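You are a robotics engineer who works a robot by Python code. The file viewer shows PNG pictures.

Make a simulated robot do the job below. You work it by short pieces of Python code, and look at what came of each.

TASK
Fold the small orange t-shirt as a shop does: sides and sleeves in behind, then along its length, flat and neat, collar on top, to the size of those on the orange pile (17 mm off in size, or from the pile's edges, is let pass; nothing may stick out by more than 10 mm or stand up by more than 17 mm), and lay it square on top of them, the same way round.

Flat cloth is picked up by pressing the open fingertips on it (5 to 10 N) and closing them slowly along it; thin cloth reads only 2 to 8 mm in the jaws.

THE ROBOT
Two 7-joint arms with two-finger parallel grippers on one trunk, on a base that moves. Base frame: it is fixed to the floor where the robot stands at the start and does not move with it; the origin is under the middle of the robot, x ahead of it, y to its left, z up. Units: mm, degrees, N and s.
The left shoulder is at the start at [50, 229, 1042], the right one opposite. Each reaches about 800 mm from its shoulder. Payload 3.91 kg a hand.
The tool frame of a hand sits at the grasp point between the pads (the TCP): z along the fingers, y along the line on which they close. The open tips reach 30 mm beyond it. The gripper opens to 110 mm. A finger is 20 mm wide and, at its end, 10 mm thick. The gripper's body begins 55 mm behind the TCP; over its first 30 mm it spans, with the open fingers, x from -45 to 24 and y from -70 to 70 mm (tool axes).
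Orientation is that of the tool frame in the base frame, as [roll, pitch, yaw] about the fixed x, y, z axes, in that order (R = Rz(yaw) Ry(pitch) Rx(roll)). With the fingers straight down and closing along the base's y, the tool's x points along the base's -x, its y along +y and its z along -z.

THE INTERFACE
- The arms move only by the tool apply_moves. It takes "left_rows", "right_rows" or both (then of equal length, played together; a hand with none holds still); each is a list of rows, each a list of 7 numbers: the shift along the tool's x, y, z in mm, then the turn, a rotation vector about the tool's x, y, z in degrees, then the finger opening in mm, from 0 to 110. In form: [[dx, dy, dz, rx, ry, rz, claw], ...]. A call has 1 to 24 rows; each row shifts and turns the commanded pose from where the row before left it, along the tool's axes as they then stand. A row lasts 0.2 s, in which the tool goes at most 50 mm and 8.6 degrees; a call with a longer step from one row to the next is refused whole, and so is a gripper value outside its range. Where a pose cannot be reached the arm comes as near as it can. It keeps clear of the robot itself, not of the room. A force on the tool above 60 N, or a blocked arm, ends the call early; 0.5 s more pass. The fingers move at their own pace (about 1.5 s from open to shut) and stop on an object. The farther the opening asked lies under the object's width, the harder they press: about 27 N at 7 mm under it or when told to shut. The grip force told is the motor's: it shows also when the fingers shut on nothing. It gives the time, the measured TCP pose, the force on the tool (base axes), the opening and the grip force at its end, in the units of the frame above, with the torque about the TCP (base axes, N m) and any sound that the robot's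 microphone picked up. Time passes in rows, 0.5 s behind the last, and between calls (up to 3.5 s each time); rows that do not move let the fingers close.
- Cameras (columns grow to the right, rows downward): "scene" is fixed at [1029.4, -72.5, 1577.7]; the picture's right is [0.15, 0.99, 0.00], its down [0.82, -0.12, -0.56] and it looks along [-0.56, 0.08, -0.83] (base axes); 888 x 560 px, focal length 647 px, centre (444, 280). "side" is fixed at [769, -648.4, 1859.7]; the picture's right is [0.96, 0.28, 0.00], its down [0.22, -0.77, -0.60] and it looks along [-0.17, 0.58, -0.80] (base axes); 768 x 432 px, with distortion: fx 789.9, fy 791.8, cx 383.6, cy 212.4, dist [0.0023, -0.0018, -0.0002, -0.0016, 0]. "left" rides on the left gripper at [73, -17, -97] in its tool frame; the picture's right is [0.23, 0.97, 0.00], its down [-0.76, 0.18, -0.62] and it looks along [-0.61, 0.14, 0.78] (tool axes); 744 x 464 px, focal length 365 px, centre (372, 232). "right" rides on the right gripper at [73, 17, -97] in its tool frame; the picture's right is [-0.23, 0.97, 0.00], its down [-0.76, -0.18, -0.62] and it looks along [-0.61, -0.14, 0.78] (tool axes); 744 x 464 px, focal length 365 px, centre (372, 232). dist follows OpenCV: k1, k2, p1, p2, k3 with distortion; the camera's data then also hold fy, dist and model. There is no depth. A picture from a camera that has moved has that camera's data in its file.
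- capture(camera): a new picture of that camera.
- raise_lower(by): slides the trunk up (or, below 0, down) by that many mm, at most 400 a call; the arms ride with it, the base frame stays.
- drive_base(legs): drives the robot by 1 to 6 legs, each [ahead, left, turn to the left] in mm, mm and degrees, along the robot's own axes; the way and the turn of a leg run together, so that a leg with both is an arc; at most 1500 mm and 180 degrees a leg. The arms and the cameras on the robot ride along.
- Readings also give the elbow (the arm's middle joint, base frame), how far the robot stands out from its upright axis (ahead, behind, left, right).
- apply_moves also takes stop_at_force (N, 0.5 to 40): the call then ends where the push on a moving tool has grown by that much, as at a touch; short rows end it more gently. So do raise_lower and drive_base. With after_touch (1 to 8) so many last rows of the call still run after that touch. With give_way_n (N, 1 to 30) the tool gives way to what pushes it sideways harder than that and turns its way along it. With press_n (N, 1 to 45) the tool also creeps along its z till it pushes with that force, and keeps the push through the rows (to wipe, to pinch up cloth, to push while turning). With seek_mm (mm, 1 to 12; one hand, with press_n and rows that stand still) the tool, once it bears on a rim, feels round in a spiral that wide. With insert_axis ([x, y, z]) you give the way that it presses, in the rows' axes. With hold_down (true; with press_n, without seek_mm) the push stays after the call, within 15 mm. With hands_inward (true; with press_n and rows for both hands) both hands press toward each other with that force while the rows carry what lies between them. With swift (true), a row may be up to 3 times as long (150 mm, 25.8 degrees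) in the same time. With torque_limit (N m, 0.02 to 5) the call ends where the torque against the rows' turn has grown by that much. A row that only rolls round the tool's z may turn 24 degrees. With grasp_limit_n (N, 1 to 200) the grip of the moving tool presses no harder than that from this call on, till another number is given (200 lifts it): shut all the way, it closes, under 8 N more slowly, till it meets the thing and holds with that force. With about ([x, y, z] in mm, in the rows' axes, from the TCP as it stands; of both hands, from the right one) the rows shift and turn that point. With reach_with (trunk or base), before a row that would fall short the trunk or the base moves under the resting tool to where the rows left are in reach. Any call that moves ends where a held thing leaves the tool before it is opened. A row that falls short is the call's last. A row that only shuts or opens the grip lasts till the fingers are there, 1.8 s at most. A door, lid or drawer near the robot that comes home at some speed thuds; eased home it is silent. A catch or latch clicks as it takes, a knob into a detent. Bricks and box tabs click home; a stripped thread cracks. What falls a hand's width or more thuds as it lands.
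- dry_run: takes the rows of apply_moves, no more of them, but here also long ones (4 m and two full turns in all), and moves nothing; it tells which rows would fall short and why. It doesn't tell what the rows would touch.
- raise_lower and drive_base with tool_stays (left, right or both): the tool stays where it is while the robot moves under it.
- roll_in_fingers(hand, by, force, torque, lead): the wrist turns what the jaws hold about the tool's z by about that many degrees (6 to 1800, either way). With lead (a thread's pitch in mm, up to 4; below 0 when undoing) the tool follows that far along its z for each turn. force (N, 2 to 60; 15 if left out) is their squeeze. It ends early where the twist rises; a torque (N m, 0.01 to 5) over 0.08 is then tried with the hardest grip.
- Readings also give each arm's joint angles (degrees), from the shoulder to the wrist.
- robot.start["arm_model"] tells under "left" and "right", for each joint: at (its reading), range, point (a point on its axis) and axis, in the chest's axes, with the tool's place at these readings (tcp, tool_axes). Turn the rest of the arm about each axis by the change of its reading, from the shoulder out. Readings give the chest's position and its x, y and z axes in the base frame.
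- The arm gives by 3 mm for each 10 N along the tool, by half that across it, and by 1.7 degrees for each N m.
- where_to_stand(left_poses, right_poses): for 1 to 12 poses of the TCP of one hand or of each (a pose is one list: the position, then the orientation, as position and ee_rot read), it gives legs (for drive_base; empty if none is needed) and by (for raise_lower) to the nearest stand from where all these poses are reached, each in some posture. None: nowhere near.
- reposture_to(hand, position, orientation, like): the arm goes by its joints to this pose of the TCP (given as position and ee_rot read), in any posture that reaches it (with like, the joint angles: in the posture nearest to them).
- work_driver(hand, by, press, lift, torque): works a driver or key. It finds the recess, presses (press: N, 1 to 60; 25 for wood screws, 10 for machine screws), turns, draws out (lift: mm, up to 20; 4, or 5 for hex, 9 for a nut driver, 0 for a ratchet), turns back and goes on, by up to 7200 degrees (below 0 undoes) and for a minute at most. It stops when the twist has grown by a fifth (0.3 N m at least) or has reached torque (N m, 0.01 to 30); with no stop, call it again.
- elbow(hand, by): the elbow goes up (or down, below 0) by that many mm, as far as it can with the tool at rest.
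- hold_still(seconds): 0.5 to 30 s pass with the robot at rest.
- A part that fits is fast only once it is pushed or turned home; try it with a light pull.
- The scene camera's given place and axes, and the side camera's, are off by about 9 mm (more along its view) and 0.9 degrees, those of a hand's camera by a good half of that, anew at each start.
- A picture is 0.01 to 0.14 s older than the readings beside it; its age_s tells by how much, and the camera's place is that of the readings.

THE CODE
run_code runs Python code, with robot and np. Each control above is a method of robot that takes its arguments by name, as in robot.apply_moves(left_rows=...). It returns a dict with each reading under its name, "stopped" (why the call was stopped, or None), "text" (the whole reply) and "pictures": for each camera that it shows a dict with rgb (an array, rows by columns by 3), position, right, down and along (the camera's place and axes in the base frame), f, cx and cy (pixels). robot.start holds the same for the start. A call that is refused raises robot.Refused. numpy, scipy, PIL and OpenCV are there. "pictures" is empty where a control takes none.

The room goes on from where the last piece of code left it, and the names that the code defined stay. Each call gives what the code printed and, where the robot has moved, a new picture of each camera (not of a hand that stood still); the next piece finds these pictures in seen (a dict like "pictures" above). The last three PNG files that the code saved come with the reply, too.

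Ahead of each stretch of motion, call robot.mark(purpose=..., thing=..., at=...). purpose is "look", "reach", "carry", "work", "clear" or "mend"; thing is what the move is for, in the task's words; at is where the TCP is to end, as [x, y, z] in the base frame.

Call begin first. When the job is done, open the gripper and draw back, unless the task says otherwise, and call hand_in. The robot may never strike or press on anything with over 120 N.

Request:
begin()

```text
The code runs in /workdir/runs/start0.
time_s: 0.0
left_position: [410.6, 166.3, 1035.7]
left_ee_rot: [179.9, -0.2, -179.7]
left_wrist_force: [0.0, 0.0, 0.0]
left_moment: [0.0, 0.0, 0.0]
left_gripper_width: 109.9
left_grasp_force: 0.1
left_joint angles: [124.4, 41.2, -99.5, 103.2, -61.8, 97.5, -118.1]
left_elbow: [254.9, 419.0, 1178.1]
right_position: [335.4, -116.1, 1076.8]
right_ee_rot: [179.9, 0.0, 179.4]
right_wrist_force: [0.0, 0.0, 0.0]
right_moment: [0.0, 0.0, 0.0]
right_gripper_width: 109.9
right_grasp_force: 0.1
right_joint angles: [132.4, 36.7, -94.9, 110.6, -51.0, 97.2, -104.5]
right_elbow: [243.9, -398.1, 1216.0]
trunk travel left (down, up): [-262.0, 241.0]
robot x, y, heading: [0.8, -0.6, 0.0]
stands out: [460.0, 300.0, 480.0, 460.0]
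chest position: [0.1, -0.1, 1041.8]
chest axes: [[1.0, 0.0, 0.0], [0.0, 1.0, 0.0], [0.0, 0.0, 1.0]]
at 0 s; pictures: scene, right, left, side
```

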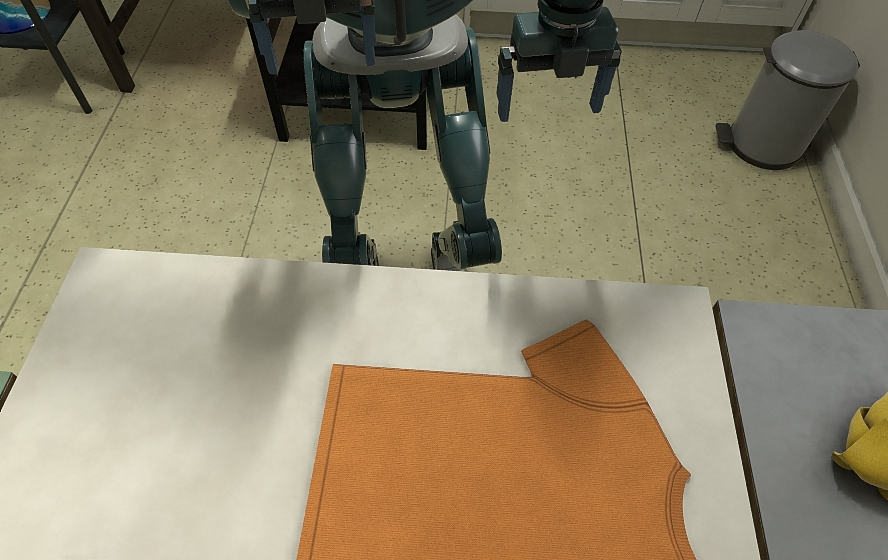

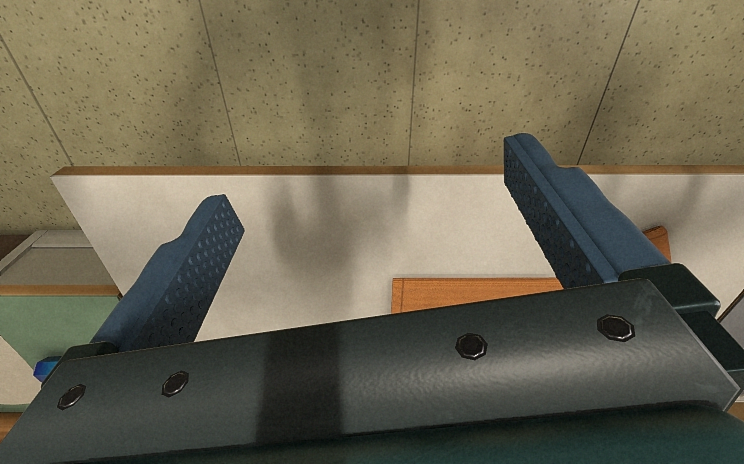

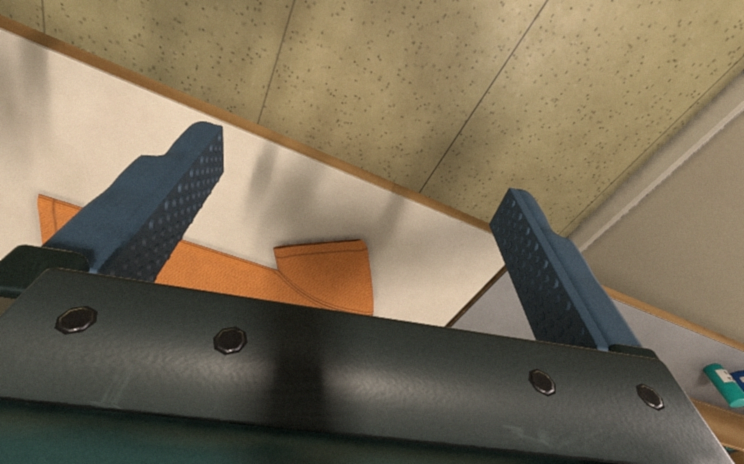

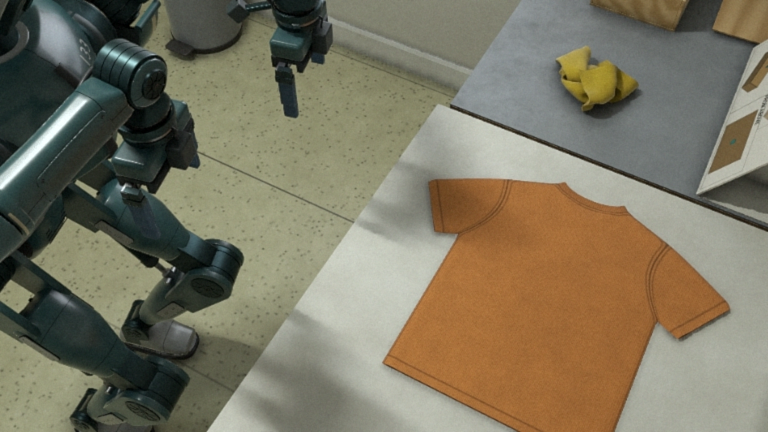

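```python
s=robot.start
for k,v in s.items():
    if k not in('pictures','text'): print(k,v)
for k,v in s['pictures'].items():
    print(k,{a:(b if a!='rgb' else b.shape) for a,b in v.items()})
import os; print(os.getcwd(), os.listdir('.'))
print([m for m in dir(robot) if not m.startswith('_')])
```

```text
stopped None
time_s 0.0
left_position [410.6, 166.3, 1035.7]
left_ee_rot [179.9, -0.2, -179.7]
left_wrist_force [0.0, 0.0, 0.0]
left_moment [0.0, 0.0, 0.0]
left_gripper_width 109.9
left_grasp_force 0.1
left_joint angles [124.4, 41.2, -99.5, 103.2, -61.8, 97.5, -118.1]
left_elbow [254.9, 419.0, 1178.1]
right_position [335.4, -116.1, 1076.8]
right_ee_rot [179.9, 0.0, 179.4]
right_wrist_force [0.0, 0.0, 0.0]
right_moment [0.0, 0.0, 0.0]
right_gripper_width 109.9
right_grasp_force 0.1
right_joint angles [132.4, 36.7, -94.9, 110.6, -51.0, 97.2, -104.5]
right_elbow [243.9, -398.1, 1216.0]
trunk travel left (down, up) [-262.0, 241.0]
robot x, y, heading [0.8, -0.6, 0.0]
stands out [460.0, 300.0, 480.0, 460.0]
chest position [0.1, -0.1, 1041.8]
chest axes [[1.0, 0.0, 0.0], [0.0, 1.0, 0.0], [0.0, 0.0, 1.0]]
arm_model {'left': {'at': [124.39, 41.24, -99.52, 103.22, -61.78, 97.48, -118.08], 'range': [[-66.0, 170.0], [-23.0, 147.0], [-147.0, 147.0], [2.0, 144.0], [-164.0, 164.0], [-115.0, 115.0], [-172.0, 172.0]], 'point': [[50.0, 164.6, 0.0], [50.0, 229.0, 0.0], [107.7, 290.3, 39.5], [255.0, 418.5, 136.3], [315.2, 344.2, 157.8], [411.3, 166.2, 183.9], [411.1, 166.2, 128.9]], 'axis': [[0.0, -1.0, 0.0], [-0.5648, 0.0, 0.8252], [-0.6205, -0.6592, -0.4247], [0.4671, 0.1244, -0.8754], [-0.4714, 0.8727, -0.1275], [0.88, 0.4749, -0.0031], [0.004, -0.0009, 1.0]], 'slides': [False, False, False, False, False, False, False], 'tcp': [410.6, 166.4, -6.1], 'tool_axes': [[-1.0, -0.0048, 0.004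], [-0.0048, 1.0, 0.0009], [-0.004, 0.0009, -1.0]]}, 'right': {'at': [132.4, 36.69, -94.92, 110.6, -50.96, 97.17, -104.46], 'range': [[-66.0, 170.0], [-23.0, 147.0], [-147.0, 147.0], [2.0, 144.0], [-164.0, 164.0], [-115.0, 115.0], [-172.0, 172.0]], 'point': [[50.0, -164.6, 0.0], [50.0, -229.0, 0.0], [105.1, -284.6, 50.3], [243.5, -398.2, 174.4], [282.8, -311.8, 199.0], [335.3, -116.4, 224.8], [335.3, -116.3, 169.8]], 'axis': [[0.0, -1.0, 0.0], [0.6743, 0.0, -0.7384], [0.5922, -0.5975, 0.5407], [-0.634, 0.0687, 0.7703], [0.2572, 0.9581, 0.1263], [-0.9658, 0.2594, -0.0003], [0.0007, 0.0013, -1.0]], 'slides': [False, False, False, False, False, False, False], 'tcp': [335.4, -116.1, 34.8], 'tool_axes': [[-0.9999, 0.01, -0.0007], [0.01, 0.9999, 0.0013], [0.0007, 0.0013, -1.0]]}}
scene {'position': array([1029.4,  -72.5, 1577.7]), 'right': array([0.1485, 0.9889, 0.    ]), 'down': array([ 0.8171, -0.1227, -0.5632]), 'along': array([-0.557 ,  0.0837, -0.8263]), 'f': 646.7, 'cx': 444.0, 'cy': 280.0, 'age_s': 0.038, 'rgb': (560, 888, 3)}
right {'position': array([ 263.1,  -99.6, 1173. ]), 'right': array([0.2362, 0.9717, 0.0014]), 'down': array([ 0.7599, -0.1856,  0.623 ]), 'along': array([ 0.6056, -0.1461, -0.7822]), 'f': 364.6, 'cx': 372.0, 'cy': 232.0, 'age_s': 0.041, 'rgb': (464, 744, 3)}
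left {'position': array([ 338.2,  148.1, 1132.9]), 'right': array([-0.2326,  0.9725,  0.0021]), 'down': array([0.7634, 0.1813, 0.6199]), 'along': array([ 0.6025,  0.1458, -0.7847]), 'f': 364.6, 'cx': 372.0, 'cy': 232.0, 'age_s': 0.046, 'rgb': (464, 744, 3)}
side {'position': array([ 769. , -648.4, 1859.7]), 'right': array([0.9606, 0.278 , 0.    ]), 'down': array([ 0.2226, -0.769 , -0.5992]), 'along': array([-0.1666,  0.5756, -0.8006]), 'f': 789.9, 'cx': 383.6, 'cy': 212.4, 'fy': 791.8, 'dist': array([ 0.0023, -0.0018, -0.0002, -0.0016,  0.    ]), 'model': 'radial', 'age_s': 0.023, 'rgb': (432, 768, 3)}
/workdir/runs/start0 ['now.json', '.link', '.new', '.mark', '.shown', 'printed.txt', 'pics']
['Refused', 'start']
at 0 s; pictures: none, as the robot has not moved
```

```python
import cv2
from PIL import Image
P0=dict(robot.start['pictures'])
def ray(c,u,v):
    fy=c.get('fy',c['f'])
    x=(u-c['cx'])/c['f']; y=(v-c['cy'])/fy
    if 'dist' in c:
        K=np.array([[c['f'],0,c['cx']],[0,fy,c['cy']],[0,0,1]])
        x,y=cv2.undistortPoints(np.array([[[u,v]]],float),K,np.array(c['dist'],float))[0,0]
    d=np.array(c['right'])*x+np.array(c['down'])*y+np.array(c['along'])
    return np.array(c['position'],float),d/np.linalg.norm(d)
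def onz(c,u,v,z):
    o,d=ray(c,u,v); return o+d*(z-o[2])/d[2]
def tri(*obs):
    A=np.zeros((3,3));b=np.zeros(3);R=[]
    for c,u,v in obs:
        o,d=ray(c,u,v);M=np.eye(3)-np.outer(d,d);A+=M;b+=M@o;R.append((o,M))
    p=np.linalg.solve(A,b)
    return p.round(1),[round(float(np.linalg.norm(M@(p-o))),1) for o,M in R]
def proj(c,p):
    p=np.atleast_2d(np.array(p,float))-np.array(c['position'])
    z=p@np.array(c['along']);x=p@np.array(c['right'])/z;y=p@np.array(c['down'])/z
    if 'dist' in c:
        k1,k2,p1,p2,k3=c['dist'];r=x*x+y*y;g=1+k1*r+k2*r*r+k3*r**3
        x,y=x*g+2*p1*x*y+p2*(r+2*x*x),y*g+p1*(r+2*y*y)+2*p2*x*y
    return np.stack([x*c['f']+c['cx'],y*c.get('fy',c['f'])+c['cy']],1)
def crop(c,box,s,name):
    im=Image.fromarray(c['rgb']).crop(box); im=im.resize((im.width*s,im.height*s),Image.LANCZOS); im.save(name)
S,D=P0['scene'],P0['side']
for n,a,b in [('table corner',(708,287),(437,104)),('hem near',(333,364),(384,362)),('cuff near top',(588,320),(429,182)),('cuff near bottom',(521,351),(435,232)),('armpit',(531,377),(457,234)),('collar',(690,474),(565,183))]:
    print(n,tri((S,*a),(D,*b)))
crop(P0['right'],(0,150,250,464),4,'a.png')
crop(P0['left'],(450,200,744,464),4,'b.png')
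crop(D,(350,80,768,432),3,'c.png')
```

```text
table corner (array([574.9, 380.6, 802.4]), [0.4, 0.4])
hem near (array([ 627.9, -158.4,  819.6]), [0.0, 0.0])
cuff near top (array([606.5, 192.1, 807.9]), [0.4, 0.4])
cuff near bottom (array([642.4,  89.3, 813.1]), [0.1, 0.1])
armpit (array([678.8,  95.6, 810.6]), [1.7, 1.7])
collar (array([831.3, 255.5, 806.4]), [0.2, 0.2])
at 0 s; pictures: a.png, b.png, c.png
```

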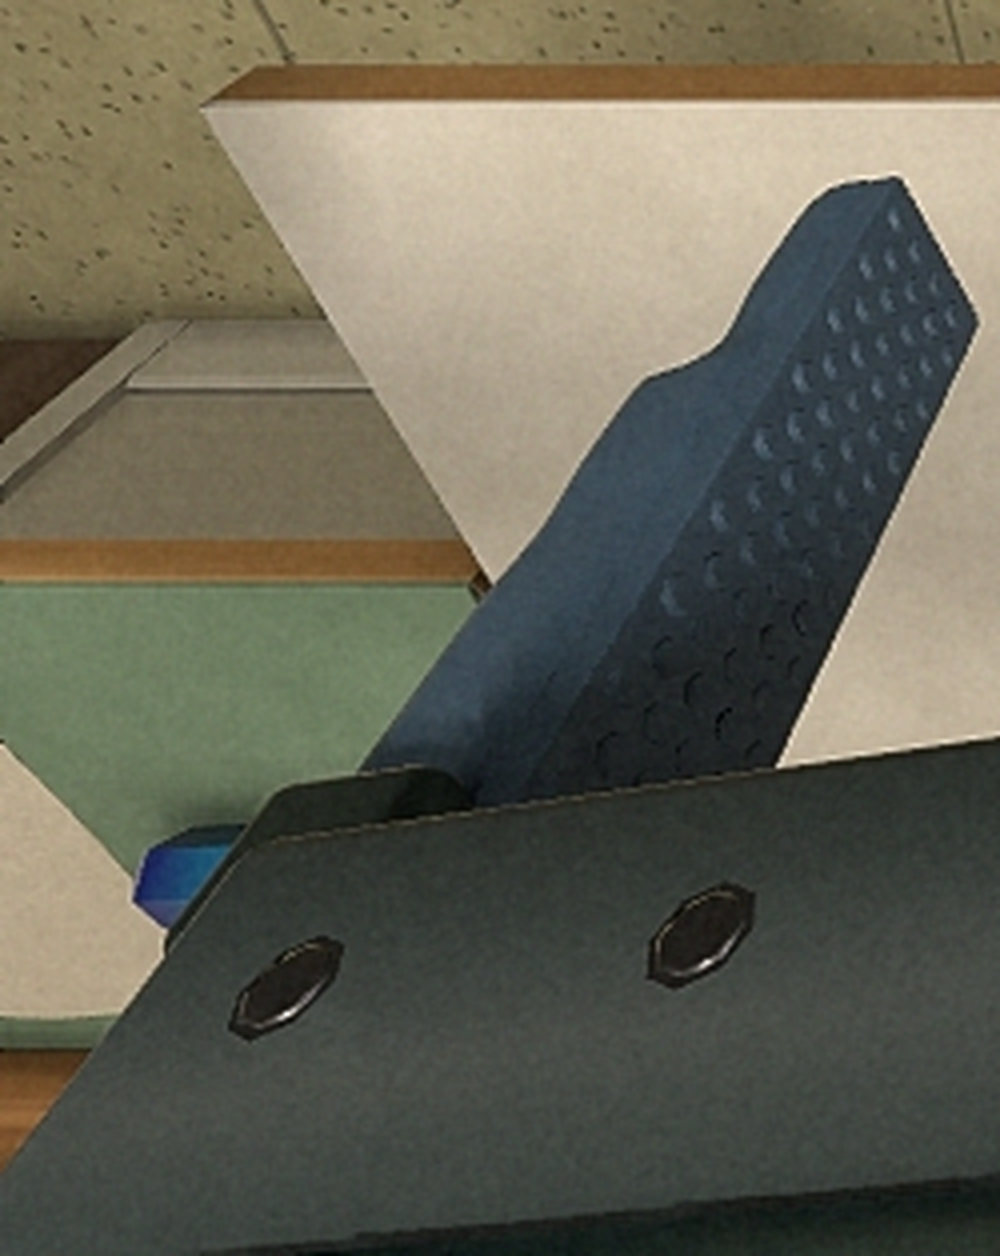

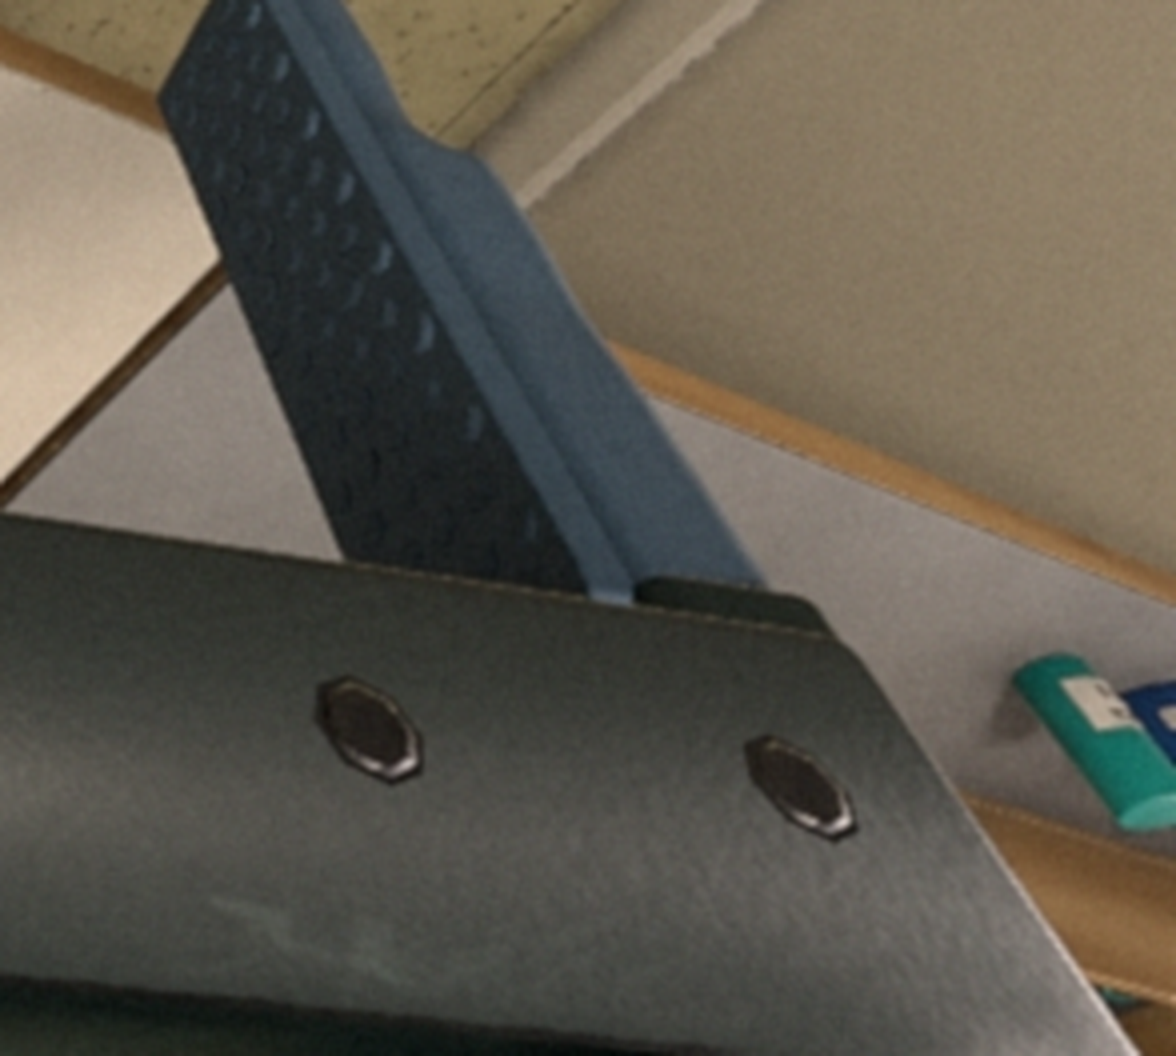

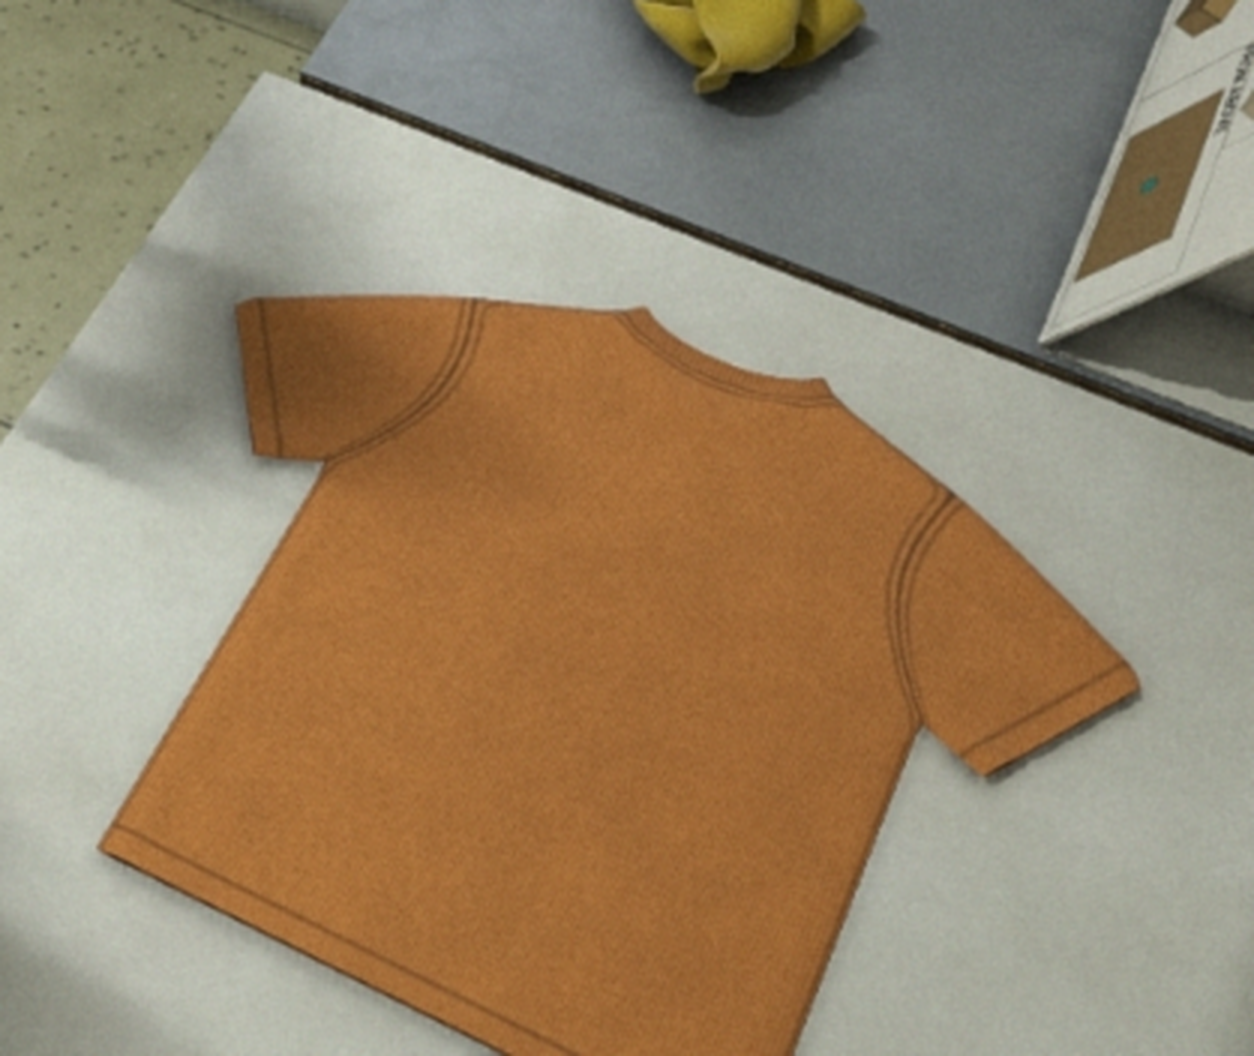

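```python
def ortho(c,z,xr,yr,s=1.0,grid=100):
    # image up = +x, left = +y
    xs=np.arange(xr[1],xr[0],-1/s); ys=np.arange(yr[1],yr[0],-1/s)
    X,Y=np.meshgrid(xs,ys,indexing='ij')
    pts=np.stack([X.ravel(),Y.ravel(),np.full(X.size,z)],1)
    uv=proj(c,pts); dep=(pts-np.array(c['position']))@np.array(c['along']); uv[dep<=1]=-10
    uv=uv.reshape(X.shape+(2,)).astype(np.float32)
    im=cv2.remap(np.ascontiguousarray(c['rgb']),uv[...,0],uv[...,1],cv2.INTER_CUBIC)
    if grid:
        ov=im.copy()
        for x in range(int(np.ceil(xr[0]/grid))*grid,xr[1],grid):
            r=int(round((xr[1]-x)*s)); cv2.line(ov,(0,r),(im.shape[1],r),(0,255,255),1); cv2.putText(im,str(x),(2,r-2),0,0.4,(255,0,0),1);cv2.putText(ov,str(x),(2,r-2),0,0.4,(255,0,0),1)
        for y in range(int(np.ceil(yr[0]/grid))*grid,yr[1],grid):
            q=int(round((yr[1]-y)*s)); cv2.line(ov,(q,0),(q,im.shape[0]),(0,255,255),1); cv2.putText(im,str(y),(q+2,12),0,0.4,(255,0,0),1);cv2.putText(ov,str(y),(q+2,12),0,0.4,(255,0,0),1)
        im=cv2.addWeighted(im,0.7,ov,0.3,0)
    return im
def save(im,n): Image.fromarray(im).save(n)
save(np.vstack([ortho(S,808,(300,1400),(-1100,900),0.55),ortho(D,808,(300,1400),(-1100,900),0.55)]),'a.png')
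save(np.vstack([ortho(P0['right'],808,(300,1400),(-1300,1300),0.5),ortho(P0['left'],808,(300,1400),(-1300,1300),0.5)]),'b.png')
```

```text
at 0 s; pictures: a.png, b.png
```

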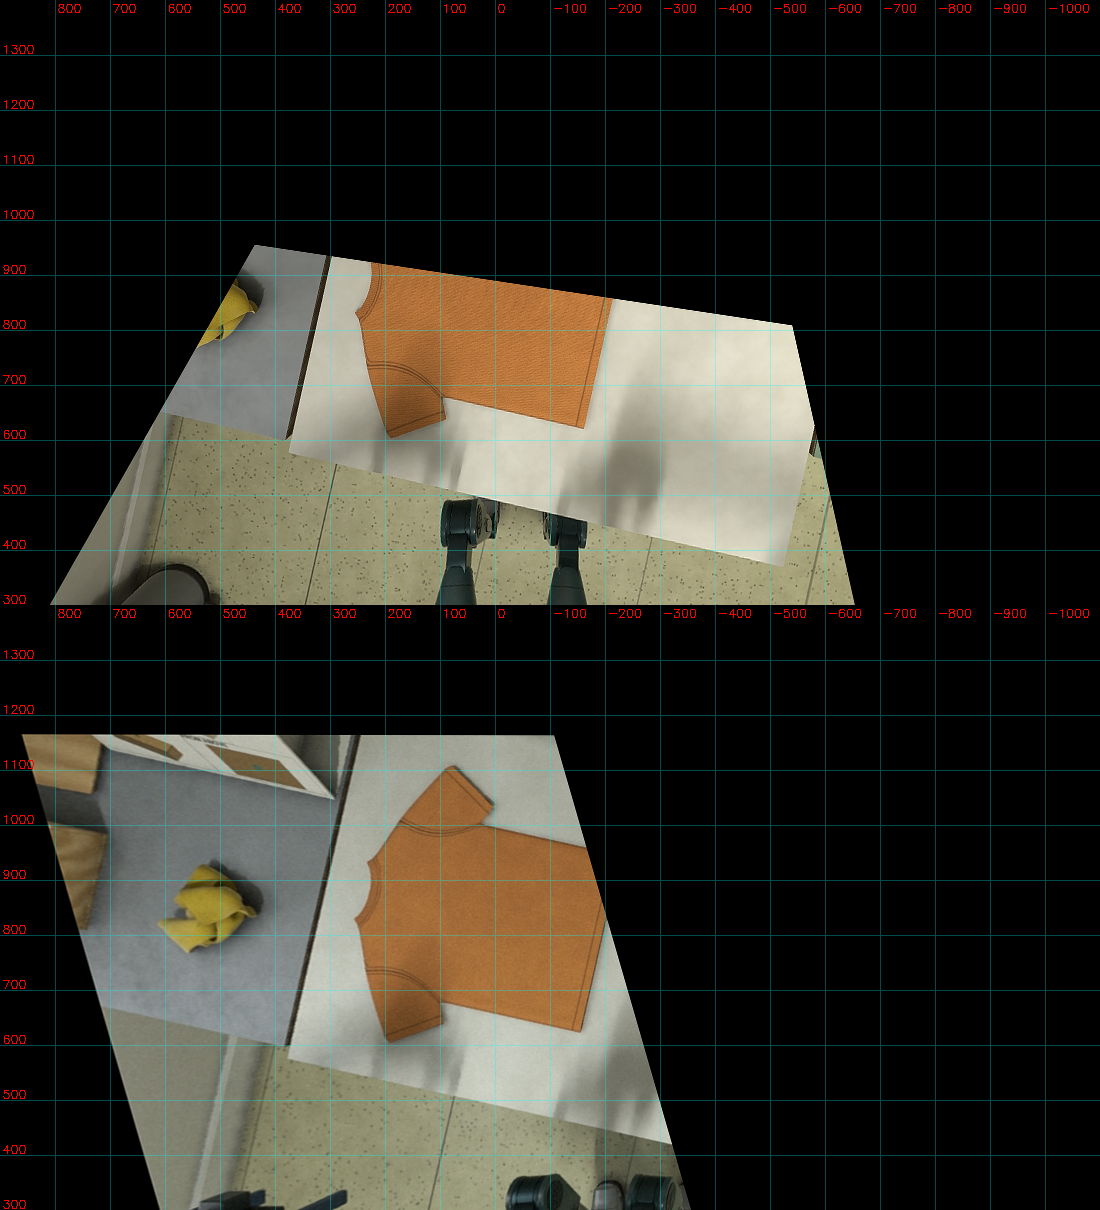

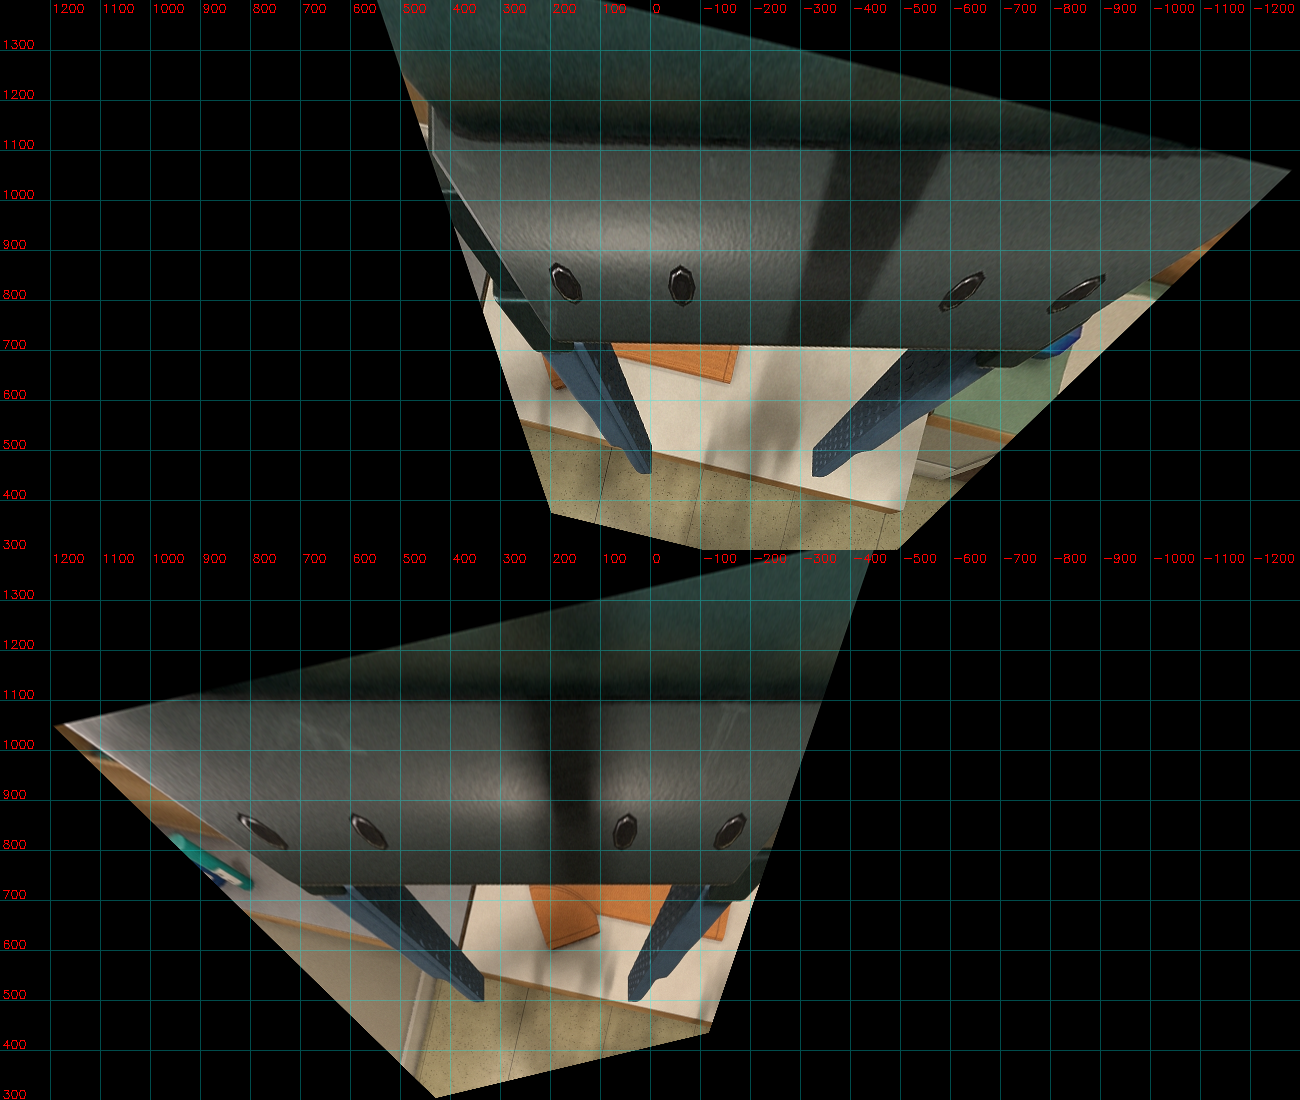

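```python
crop(S,(220,0,640,290),3,'a.png')
crop(D,(0,0,360,432),3,'b.png')
crop(S,(0,0,300,160),4,'c.png')
```

```text
at 0 s; pictures: a.png, b.png, c.png
```

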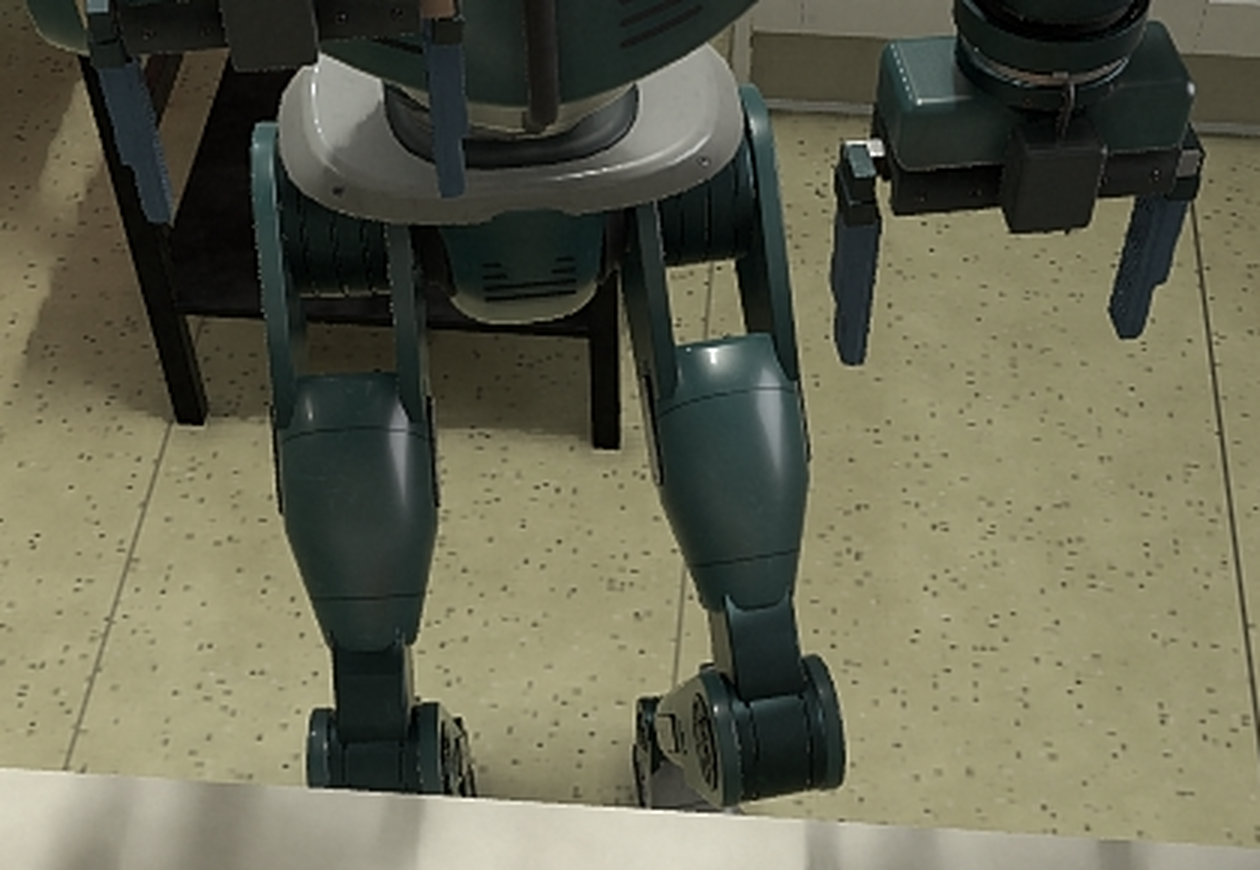

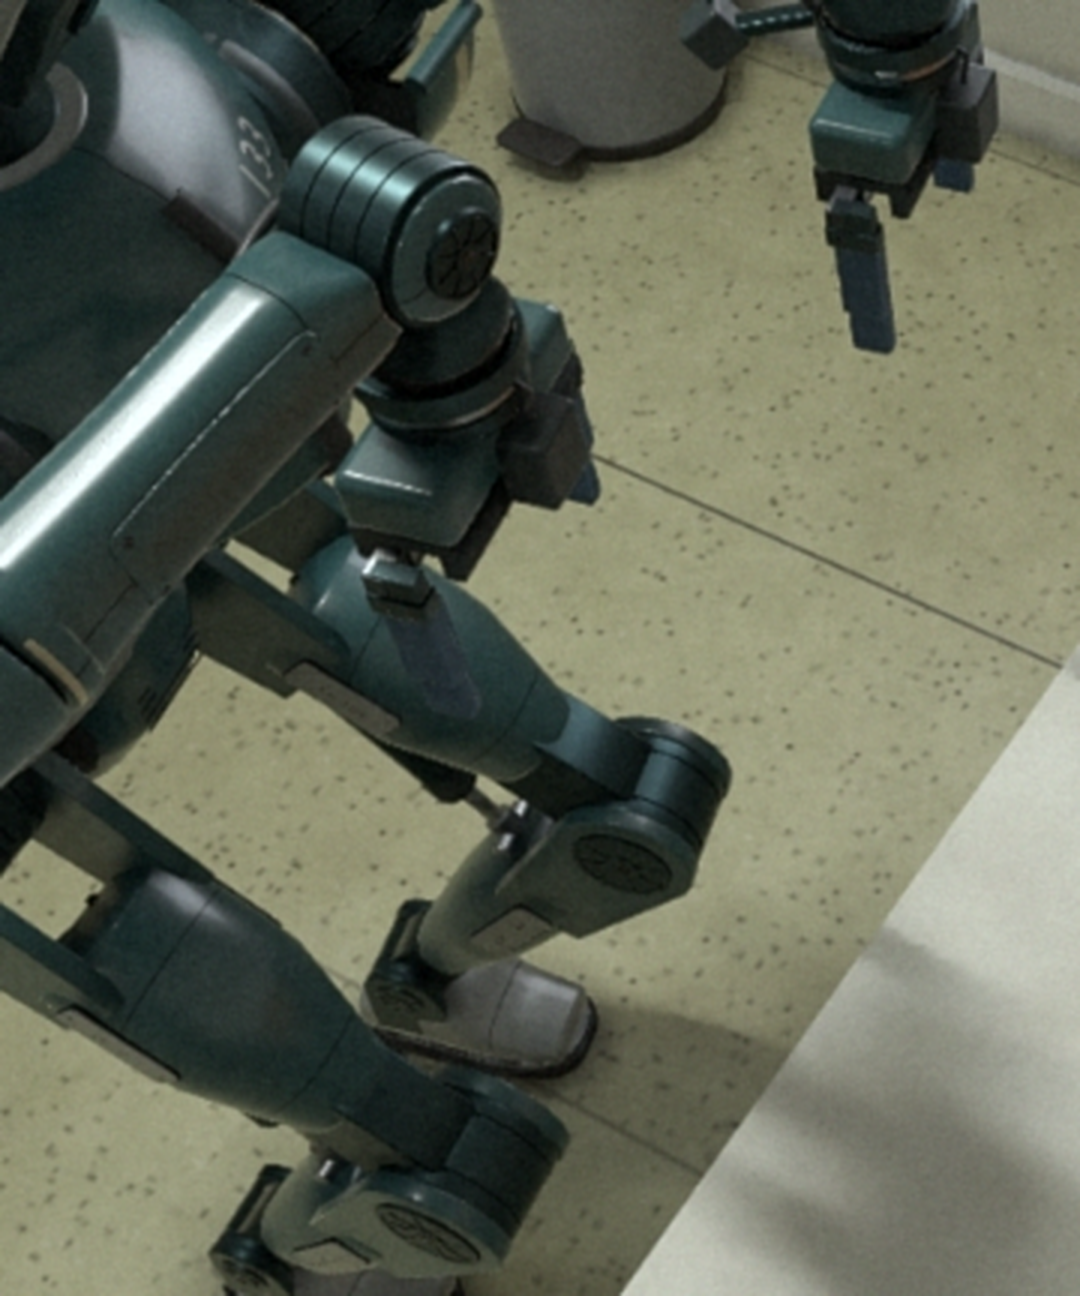

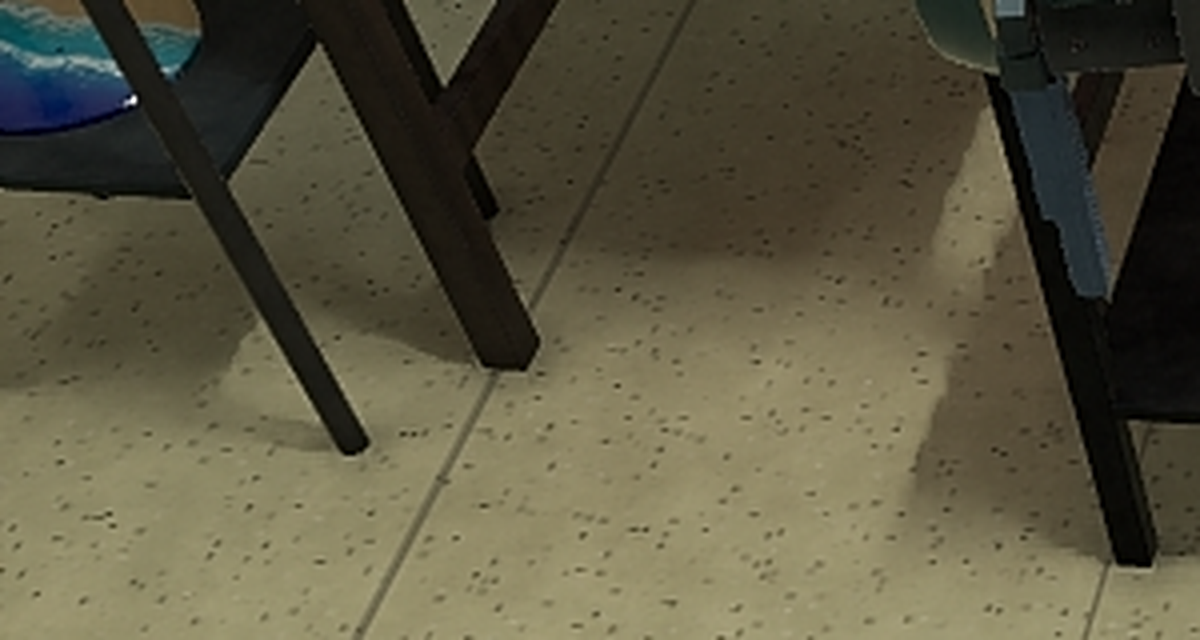

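```python
print('knee',tri((S,480,248),(D,230,258)))
print('L tips',tri((S,220+852/3,362/3),(D,875/3,350/3)))
for n,p in [('wall',(822,160)),('wall2',(868,305)),('bin',(770,168)),('rear tab',(421,148)),('rear tab2',(283,140))]:
    print(n,onz(S,*p,0).round())
for n,p in [('wall',(330,45)),('wall2',(440,92))]:
    print(n,onz(D,*p,0).round())
a=onz(S,708,287,806);b=onz(S,80,248,806);print(a,b,np.degrees(np.arctan2(a[0]-b[0],a[1]-b[1])))
a=onz(D,437,104,806);b=onz(D,207,431,806);print(a,b,np.degrees(np.arctan2(a[0]-b[0],a[1]-b[1])))
a=onz(P0['right'],52,176,806);b=onz(P0['right'],743,174,806);print(a,b,np.degrees(np.arctan2(a[0]-b[0],a[1]-b[1])))
for c,pts in [(S,[(333,364),(531,377),(690,474)]),(D,[(384,362),(457,234),(565,183),(626,207),(657,321),(614,431)])]:
    for p in pts: print(p,onz(c,*p,808).round(1))
print('pelvis front', onz(S,390,73,700),onz(S,390,73,800), onz(S,390,73,650))
```

```text
knee (array([215.5, 130.5, 485.6]), [7.7, 7.7])
L tips (array([ 410.7,   98.2, 1005.8]), [0.5, 0.5])
wall [-330. 1424.    0.]
wall2 [ 233. 1281.    0.]
bin [-321. 1234.    0.]
rear tab [-588.   91.    0.]
rear tab2 [-697. -377.    0.]
wall [  -0. 1336.    0.]
wall2 [ 423. 1219.   -0.]
[577.41577487 378.12419341 806.        ] [ 371.1845508  -523.70852864  806.        ] 12.88092031768006
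[575.29692376 377.63086778 806.        ] [ 420.3731996  -319.58595177  806.        ] 12.52776250451459
[ 380.64877612 -504.71947925  806.        ] [565.52478328 264.18847693 806.        ] -166.480447601955
(333, 364) [ 621.8 -159.8  808. ]
(531, 377) [679.1  95.1 808. ]
(690, 474) [831.9 254.7 808. ]
(384, 362) [ 626.3 -153.   808. ]
(457, 234) [677.3  98.9 808. ]
(565, 183) [831.1 254.3 808. ]
(626, 207) [936.7 231.3 808. ]
(657, 321) [1003.6   26.3  808. ]
(614, 431) [ 960.1 -164.7  808. ]
pelvis front [-99.52818361 -17.6112356  700.        ] [ 29.09528496 -23.8649401  800.        ] [-163.83991789  -14.48438335  650.        ]
at 0 s; pictures: none, as the robot has not moved
```

```python
from scipy.spatial.transform import Rotation as Ro, Slerp
TH=np.radians(-12.8)
U=np.array([np.cos(TH),np.sin(TH),0]);V=np.array([-np.sin(TH),np.cos(TH),0]);Z=np.array([0,0,1.])
TB=np.stack([U,V,Z],1)
def B(u,v,z): return TB@np.array([u,v,z],float)
def T(p): return TB.T@np.array(p,float)
R0=np.array([[-1,0,0],[0,1,0],[0,0,-1.]])
def ori(yaw=0,tu=0,tv=0):
    # yaw about vertical (table frame), then lean so that the fingers point toward +u by tu, toward +v by tv
    return TB@Ro.from_euler('x',tv,degrees=True).as_matrix()@Ro.from_euler('y',-tu,degrees=True).as_matrix()@Ro.from_euler('z',yaw,degrees=True).as_matrix()@R0
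def rpy(R): return Ro.from_matrix(R).as_euler('xyz',degrees=True)
def mat(e): return Ro.from_euler('xyz',e,degrees=True).as_matrix()
def pose(tip,R): 
    p=B(*tip)-30*R[:,2]; return [*map(float,p),*map(float,rpy(R))]
print(ori(0,30)[:,2],ori(0,0,30)[:,2])
for tu in (0,15,30,40):
    print(tu,robot.where_to_stand(left_poses=[pose((1040,320,808),ori(0,tu))],right_poses=[pose((960,0,808),ori(0,tu))]))
print(robot.where_to_stand(left_poses=[pose((1040,320,808),ori(0,30)),pose((570,320,808),ori(0,0))],right_poses=[pose((960,0,808),ori(0,20)),pose((650,0,808),ori(0,0))]))
```

```text
[ 0.48757468 -0.11077425 -0.8660254 ] [ 0.11077425  0.48757468 -0.8660254 ]
0 {'stopped': None, 'text': 'legs: None\nby: None', 'legs': None, 'by': None, 'pictures': {}}
15 {'stopped': None, 'text': 'legs: [[375.0, 75.0, 0.0], [0.0, 0.0, -15.0]]\nby: 0.0', 'legs': [[375.0, 75.0, 0.0], [0.0, 0.0, -15.0]], 'by': 0.0, 'pictures': {}}
30 {'stopped': None, 'text': 'legs: [[375.0, 75.0, 0.0], [0.0, 0.0, -15.0]]\nby: 0.0', 'legs': [[375.0, 75.0, 0.0], [0.0, 0.0, -15.0]], 'by': 0.0, 'pictures': {}}
40 {'stopped': None, 'text': 'legs: [[375.0, 75.0, 0.0], [0.0, 0.0, -15.0]]\nby: 0.0', 'legs': [[375.0, 75.0, 0.0], [0.0, 0.0, -15.0]], 'by': 0.0, 'pictures': {}}
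{'stopped': None, 'text': 'legs: [[375.0, 150.0, 0.0], [0.0, 0.0, -15.0]]\nby: 100.0', 'legs': [[375.0, 150.0, 0.0], [0.0, 0.0, -15.0]], 'by': 100.0, 'pictures': {}}
at 0 s; pictures: scene, side
```

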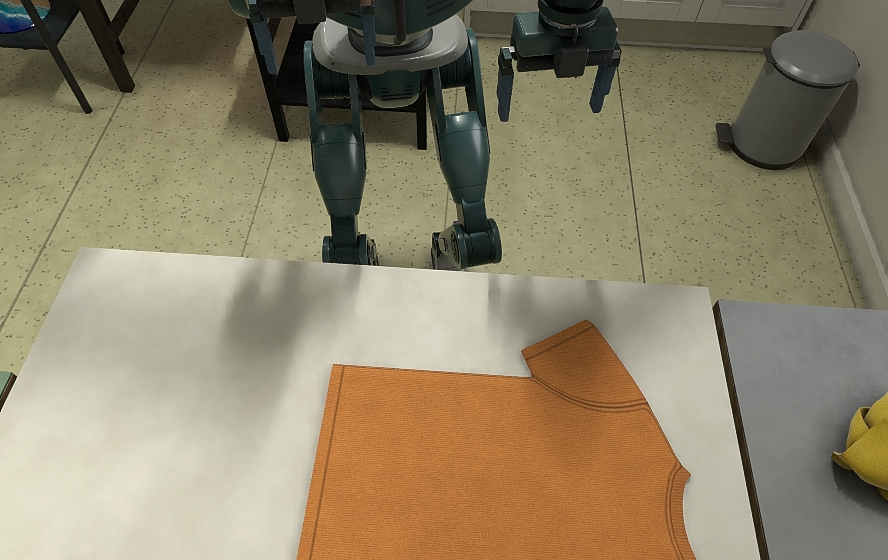

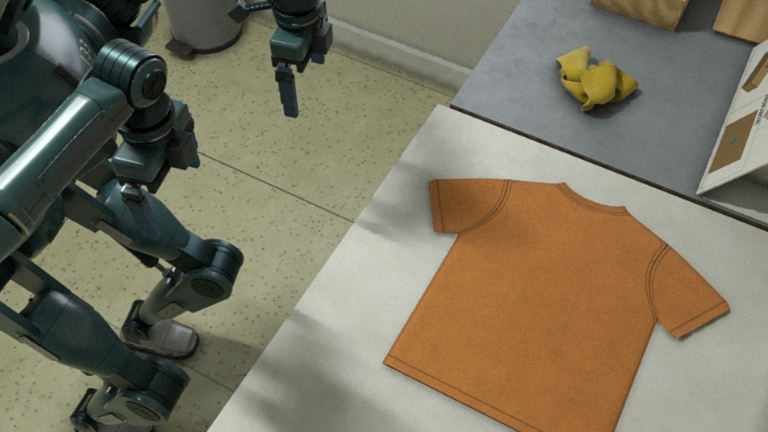

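```python
from scipy.optimize import least_squares
AM=robot.start['arm_model']
def rot(ax,a):
    ax=np.array(ax)/np.linalg.norm(ax);K=np.array([[0,-ax[2],ax[1]],[ax[2],0,-ax[0]],[-ax[1],ax[0],0]])
    return np.eye(3)+np.sin(a)*K+(1-np.cos(a))*K@K
def fk(h,q):
    m=AM[h];R=np.eye(3);t=np.zeros(3);pts=[]
    for i in range(7):
        p=np.array(m['point'][i]);pts.append(R@p+t)
        Ri=rot(m['axis'][i],np.radians(q[i]-m['at'][i]))
        t=t+R@(p-Ri@p);R=R@Ri
    return R@np.array(m['tcp'])+t,R@np.array(m['tool_axes']).T,pts
def ik(h,p,R,q0=None,marg=3):
    m=AM[h];lo,hi=np.array(m['range']).T;lo=lo+marg;hi=hi-marg
    q0=np.clip(np.array(m['at'] if q0 is None else q0),lo+.1,hi-.1)
    def f(q):
        a,b,_=fk(h,q);return np.r_[a-p,Ro.from_matrix(b@R.T).as_rotvec()*300,(q-q0)*0.01]
    r=least_squares(f,q0,bounds=(lo,hi),max_nfev=60)
    return r.x,np.linalg.norm(r.fun[:6])
def chk(h,tip,R,stand,zc=1042,q0=None):
    p=T(B(*tip)-30*R[:,2])-np.array([stand[0],stand[1],zc])
    q,e=ik(h,p,TB.T@R,q0); el=fk(h,q)[2][3]+np.array([stand[0],stand[1],zc])
    return f'{h[0]} e={e:.0f} q={q.round()} elbow={el.round()}'
for su in (280,320,350):
  for zc in (1042,1140):
    print('stand',su,zc)
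    for h,tip,o in [('left',(1045,310,808),(0,30)),('left',(1045,310,808),(0,45)),('right',(960,0,808),(0,0)),('right',(960,0,808),(0,20)),('left',(565,310,808),(0,0)),('left',(565,310,808),(0,20)),('right',(650,0,808),(0,0)),('right',(650,0,808),(0,30))]:
        print('  ',tip,o,chk(h,tip,ori(*o),(su,160),zc))
```

```text
stand 280 1042
   (1045, 310, 808) (0, 30) l e=0 q=[  87.   -4. -112.    8.  -76.   55. -166.] elbow=[ 638.  351. 1021.]
   (1045, 310, 808) (0, 45) l e=0 q=[  93.   14. -117.   50. -107.   38. -125.] elbow=[ 635.  446. 1049.]
   (960, 0, 808) (0, 0) r e=19 q=[  89.   -2.  -92.    9.  -88.   87. -169.] elbow=[ 639.  -39. 1035.]
   (960, 0, 808) (0, 20) r e=0 q=[  98.   18. -115.   55.  -83.   60. -142.] elbow=[ 629. -145. 1077.]
   (565, 310, 808) (0, 0) l e=0 q=[ 106.   47. -110.  140.  -89.   76.  -89.] elbow=[ 549.  602. 1098.]
   (565, 310, 808) (0, 20) l e=53 q=[ 106.   38. -113.  141. -107.   78.  -75.] elbow=[ 578.  566. 1106.]
   (650, 0, 808) (0, 0) r e=0 q=[ 109.   45. -114.  123.  -84.   74. -105.] elbow=[ 554. -273. 1109.]
   (650, 0, 808) (0, 30) r e=15 q=[  97.   48. -109.  141. -127.   81.  -82.] elbow=[ 550. -288. 1064.]
stand 280 1140
   (1045, 310, 808) (0, 30) l e=14 q=[  78.   -4. -114.    8.  -76.   45. -165.] elbow=[ 630.  350. 1069.]
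   (1045, 310, 808) (0, 45) l e=0 q=[  82.    8. -122.   36. -108.   29. -124.] elbow=[ 635.  413. 1086.]
   (960, 0, 808) (0, 0) r e=27 q=[  80.   -2.  -94.    9.  -89.   77. -169.] elbow=[ 634.  -39. 1085.]
   (960, 0, 808) (0, 20) r e=0 q=[  88.   14. -118.   48.  -85.   51. -142.] elbow=[ 634. -128. 1121.]
   (565, 310, 808) (0, 0) l e=0 q=[  89.   44. -116.  135. -110.   72.  -86.] elbow=[ 564.  593. 1128.]
   (565, 310, 808) (0, 20) l e=22 q=[  96.   33. -133.  141. -138.   72.  -59.] elbow=[ 598.  545. 1153.]
   (650, 0, 808) (0, 0) r e=0 q=[  96.   41. -120.  119.  -99.   65. -102.] elbow=[ 574. -261. 1157.]
   (650, 0, 808) (0, 30) r e=0 q=[  86.   45. -122.  137. -149.   76.  -73.] elbow=[ 559. -277. 1113.]
stand 320 1042
   (1045, 310, 808) (0, 30) l e=0 q=[  95.   14. -113.   49.  -91.   52. -140.] elbow=[ 675.  447. 1061.]
   (1045, 310, 808) (0, 45) l e=0 q=[  94.   22. -114.   67. -120.   44. -113.] elbow=[ 665.  487. 1056.]
   (960, 0, 808) (0, 0) r e=0 q=[  95.    9. -111.   35.  -70.   82. -157.] elbow=[ 678. -100. 1061.]
   (960, 0, 808) (0, 20) r e=0 q=[ 101.   24. -116.   71.  -88.   60. -132.] elbow=[ 656. -180. 1091.]
   (565, 310, 808) (0, 0) l e=26 q=[ 85.  46. -89. 141. -92.  92. -85.] elbow=[ 598.  599. 1023.]
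   (565, 310, 808) (0, 20) l e=82 q=[  87.   34.  -95.  141. -108.   96.  -72.] elbow=[ 637.  546. 1027.]
   (650, 0, 808) (0, 0) r e=0 q=[ 109.   47. -114.  131.  -86.   74.  -99.] elbow=[ 586. -283. 1108.]
   (650, 0, 808) (0, 30) r e=47 q=[  83.   46.  -95.  141. -127.   92.  -84.] elbow=[ 598. -278. 1012.]
stand 320 1140
   (1045, 310, 808) (0, 30) l e=0 q=[  84.   10. -116.   39.  -91.   43. -141.] elbow=[ 676.  423. 1101.]
   (1045, 310, 808) (0, 45) l e=0 q=[  83.   18. -115.   57. -130.   36. -107.] elbow=[ 668.  465. 1094.]
   (960, 0, 808) (0, 0) r e=0 q=[  84.    5. -113.   25.  -71.   75. -161.] elbow=[ 678.  -76. 1100.]
   (960, 0, 808) (0, 20) r e=0 q=[  92.   21. -119.   66.  -93.   50. -130.] elbow=[ 666. -164. 1139.]
   (565, 310, 808) (0, 0) l e=3 q=[  88.   44. -118.  141. -115.   73.  -79.] elbow=[ 604.  592. 1121.]
   (565, 310, 808) (0, 20) l e=48 q=[  93.   25. -135.  141. -139.   75.  -50.] elbow=[ 658.  505. 1140.]
   (650, 0, 808) (0, 0) r e=0 q=[  95.   44. -120.  127. -103.   67.  -95.] elbow=[ 606. -271. 1152.]
   (650, 0, 808) (0, 30) r e=9 q=[  81.   45. -122.  141. -154.   82.  -70.] elbow=[ 598. -275. 1094.]
stand 350 1042
   (1045, 310, 808) (0, 30) l e=0 q=[  97.   20. -114.   62.  -97.   53. -131.] elbow=[ 696.  477. 1072.]
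   (1045, 310, 808) (0, 45) l e=0 q=[  94.   26. -112.   77. -127.   48. -107.] elbow=[ 686.  511. 1056.]
   (960, 0, 808) (0, 0) r e=0 q=[  98.   17. -112.   53.  -72.   80. -148.] elbow=[ 700. -143. 1076.]
   (960, 0, 808) (0, 20) r e=0 q=[ 103.   28. -116.   81.  -92.   60. -126.] elbow=[ 676. -200. 1098.]
   (565, 310, 808) (0, 0) l e=49 q=[ 60.  39. -66. 141. -96. 112. -83.] elbow=[625. 568. 924.]
   (565, 310, 808) (0, 20) l e=102 q=[  73.   26.  -85.  141. -112.  112.  -68.] elbow=[675. 507. 958.]
   (650, 0, 808) (0, 0) r e=0 q=[ 109.   48. -114.  137.  -88.   75.  -94.] elbow=[ 611. -287. 1107.]
   (650, 0, 808) (0, 30) r e=71 q=[  77.   41.  -90.  141. -127.   99.  -82.] elbow=[ 640. -259.  987.]
stand 350 1140
   (1045, 310, 808) (0, 30) l e=0 q=[  87.   16. -117.   55. -101.   44. -128.] elbow=[ 702.  458. 1117.]
   (1045, 310, 808) (0, 45) l e=0 q=[  82.   23. -112.   69. -138.   42. -101.] elbow=[ 689.  492. 1094.]
   (960, 0, 808) (0, 0) r e=0 q=[  88.   14. -114.   47.  -74.   71. -150.] elbow=[ 704. -128. 1121.]
   (960, 0, 808) (0, 20) r e=0 q=[  93.   25. -120.   76.  -98.   51. -122.] elbow=[ 688. -185. 1147.]
   (565, 310, 808) (0, 0) l e=24 q=[  96.   35. -129.  141. -114.   64.  -71.] elbow=[ 662.  555. 1156.]
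   (565, 310, 808) (0, 20) l e=64 q=[  99.    5. -144.  141. -138.   69.  -30.] elbow=[ 709.  407. 1171.]
   (650, 0, 808) (0, 0) r e=0 q=[  94.   45. -120.  132. -107.   68.  -90.] elbow=[ 631. -276. 1146.]
   (650, 0, 808) (0, 30) r e=30 q=[  72.   44. -117.  141. -157.   87.  -71.] elbow=[ 622. -270. 1059.]
at 0 s; pictures: none, as the robot has not moved
```

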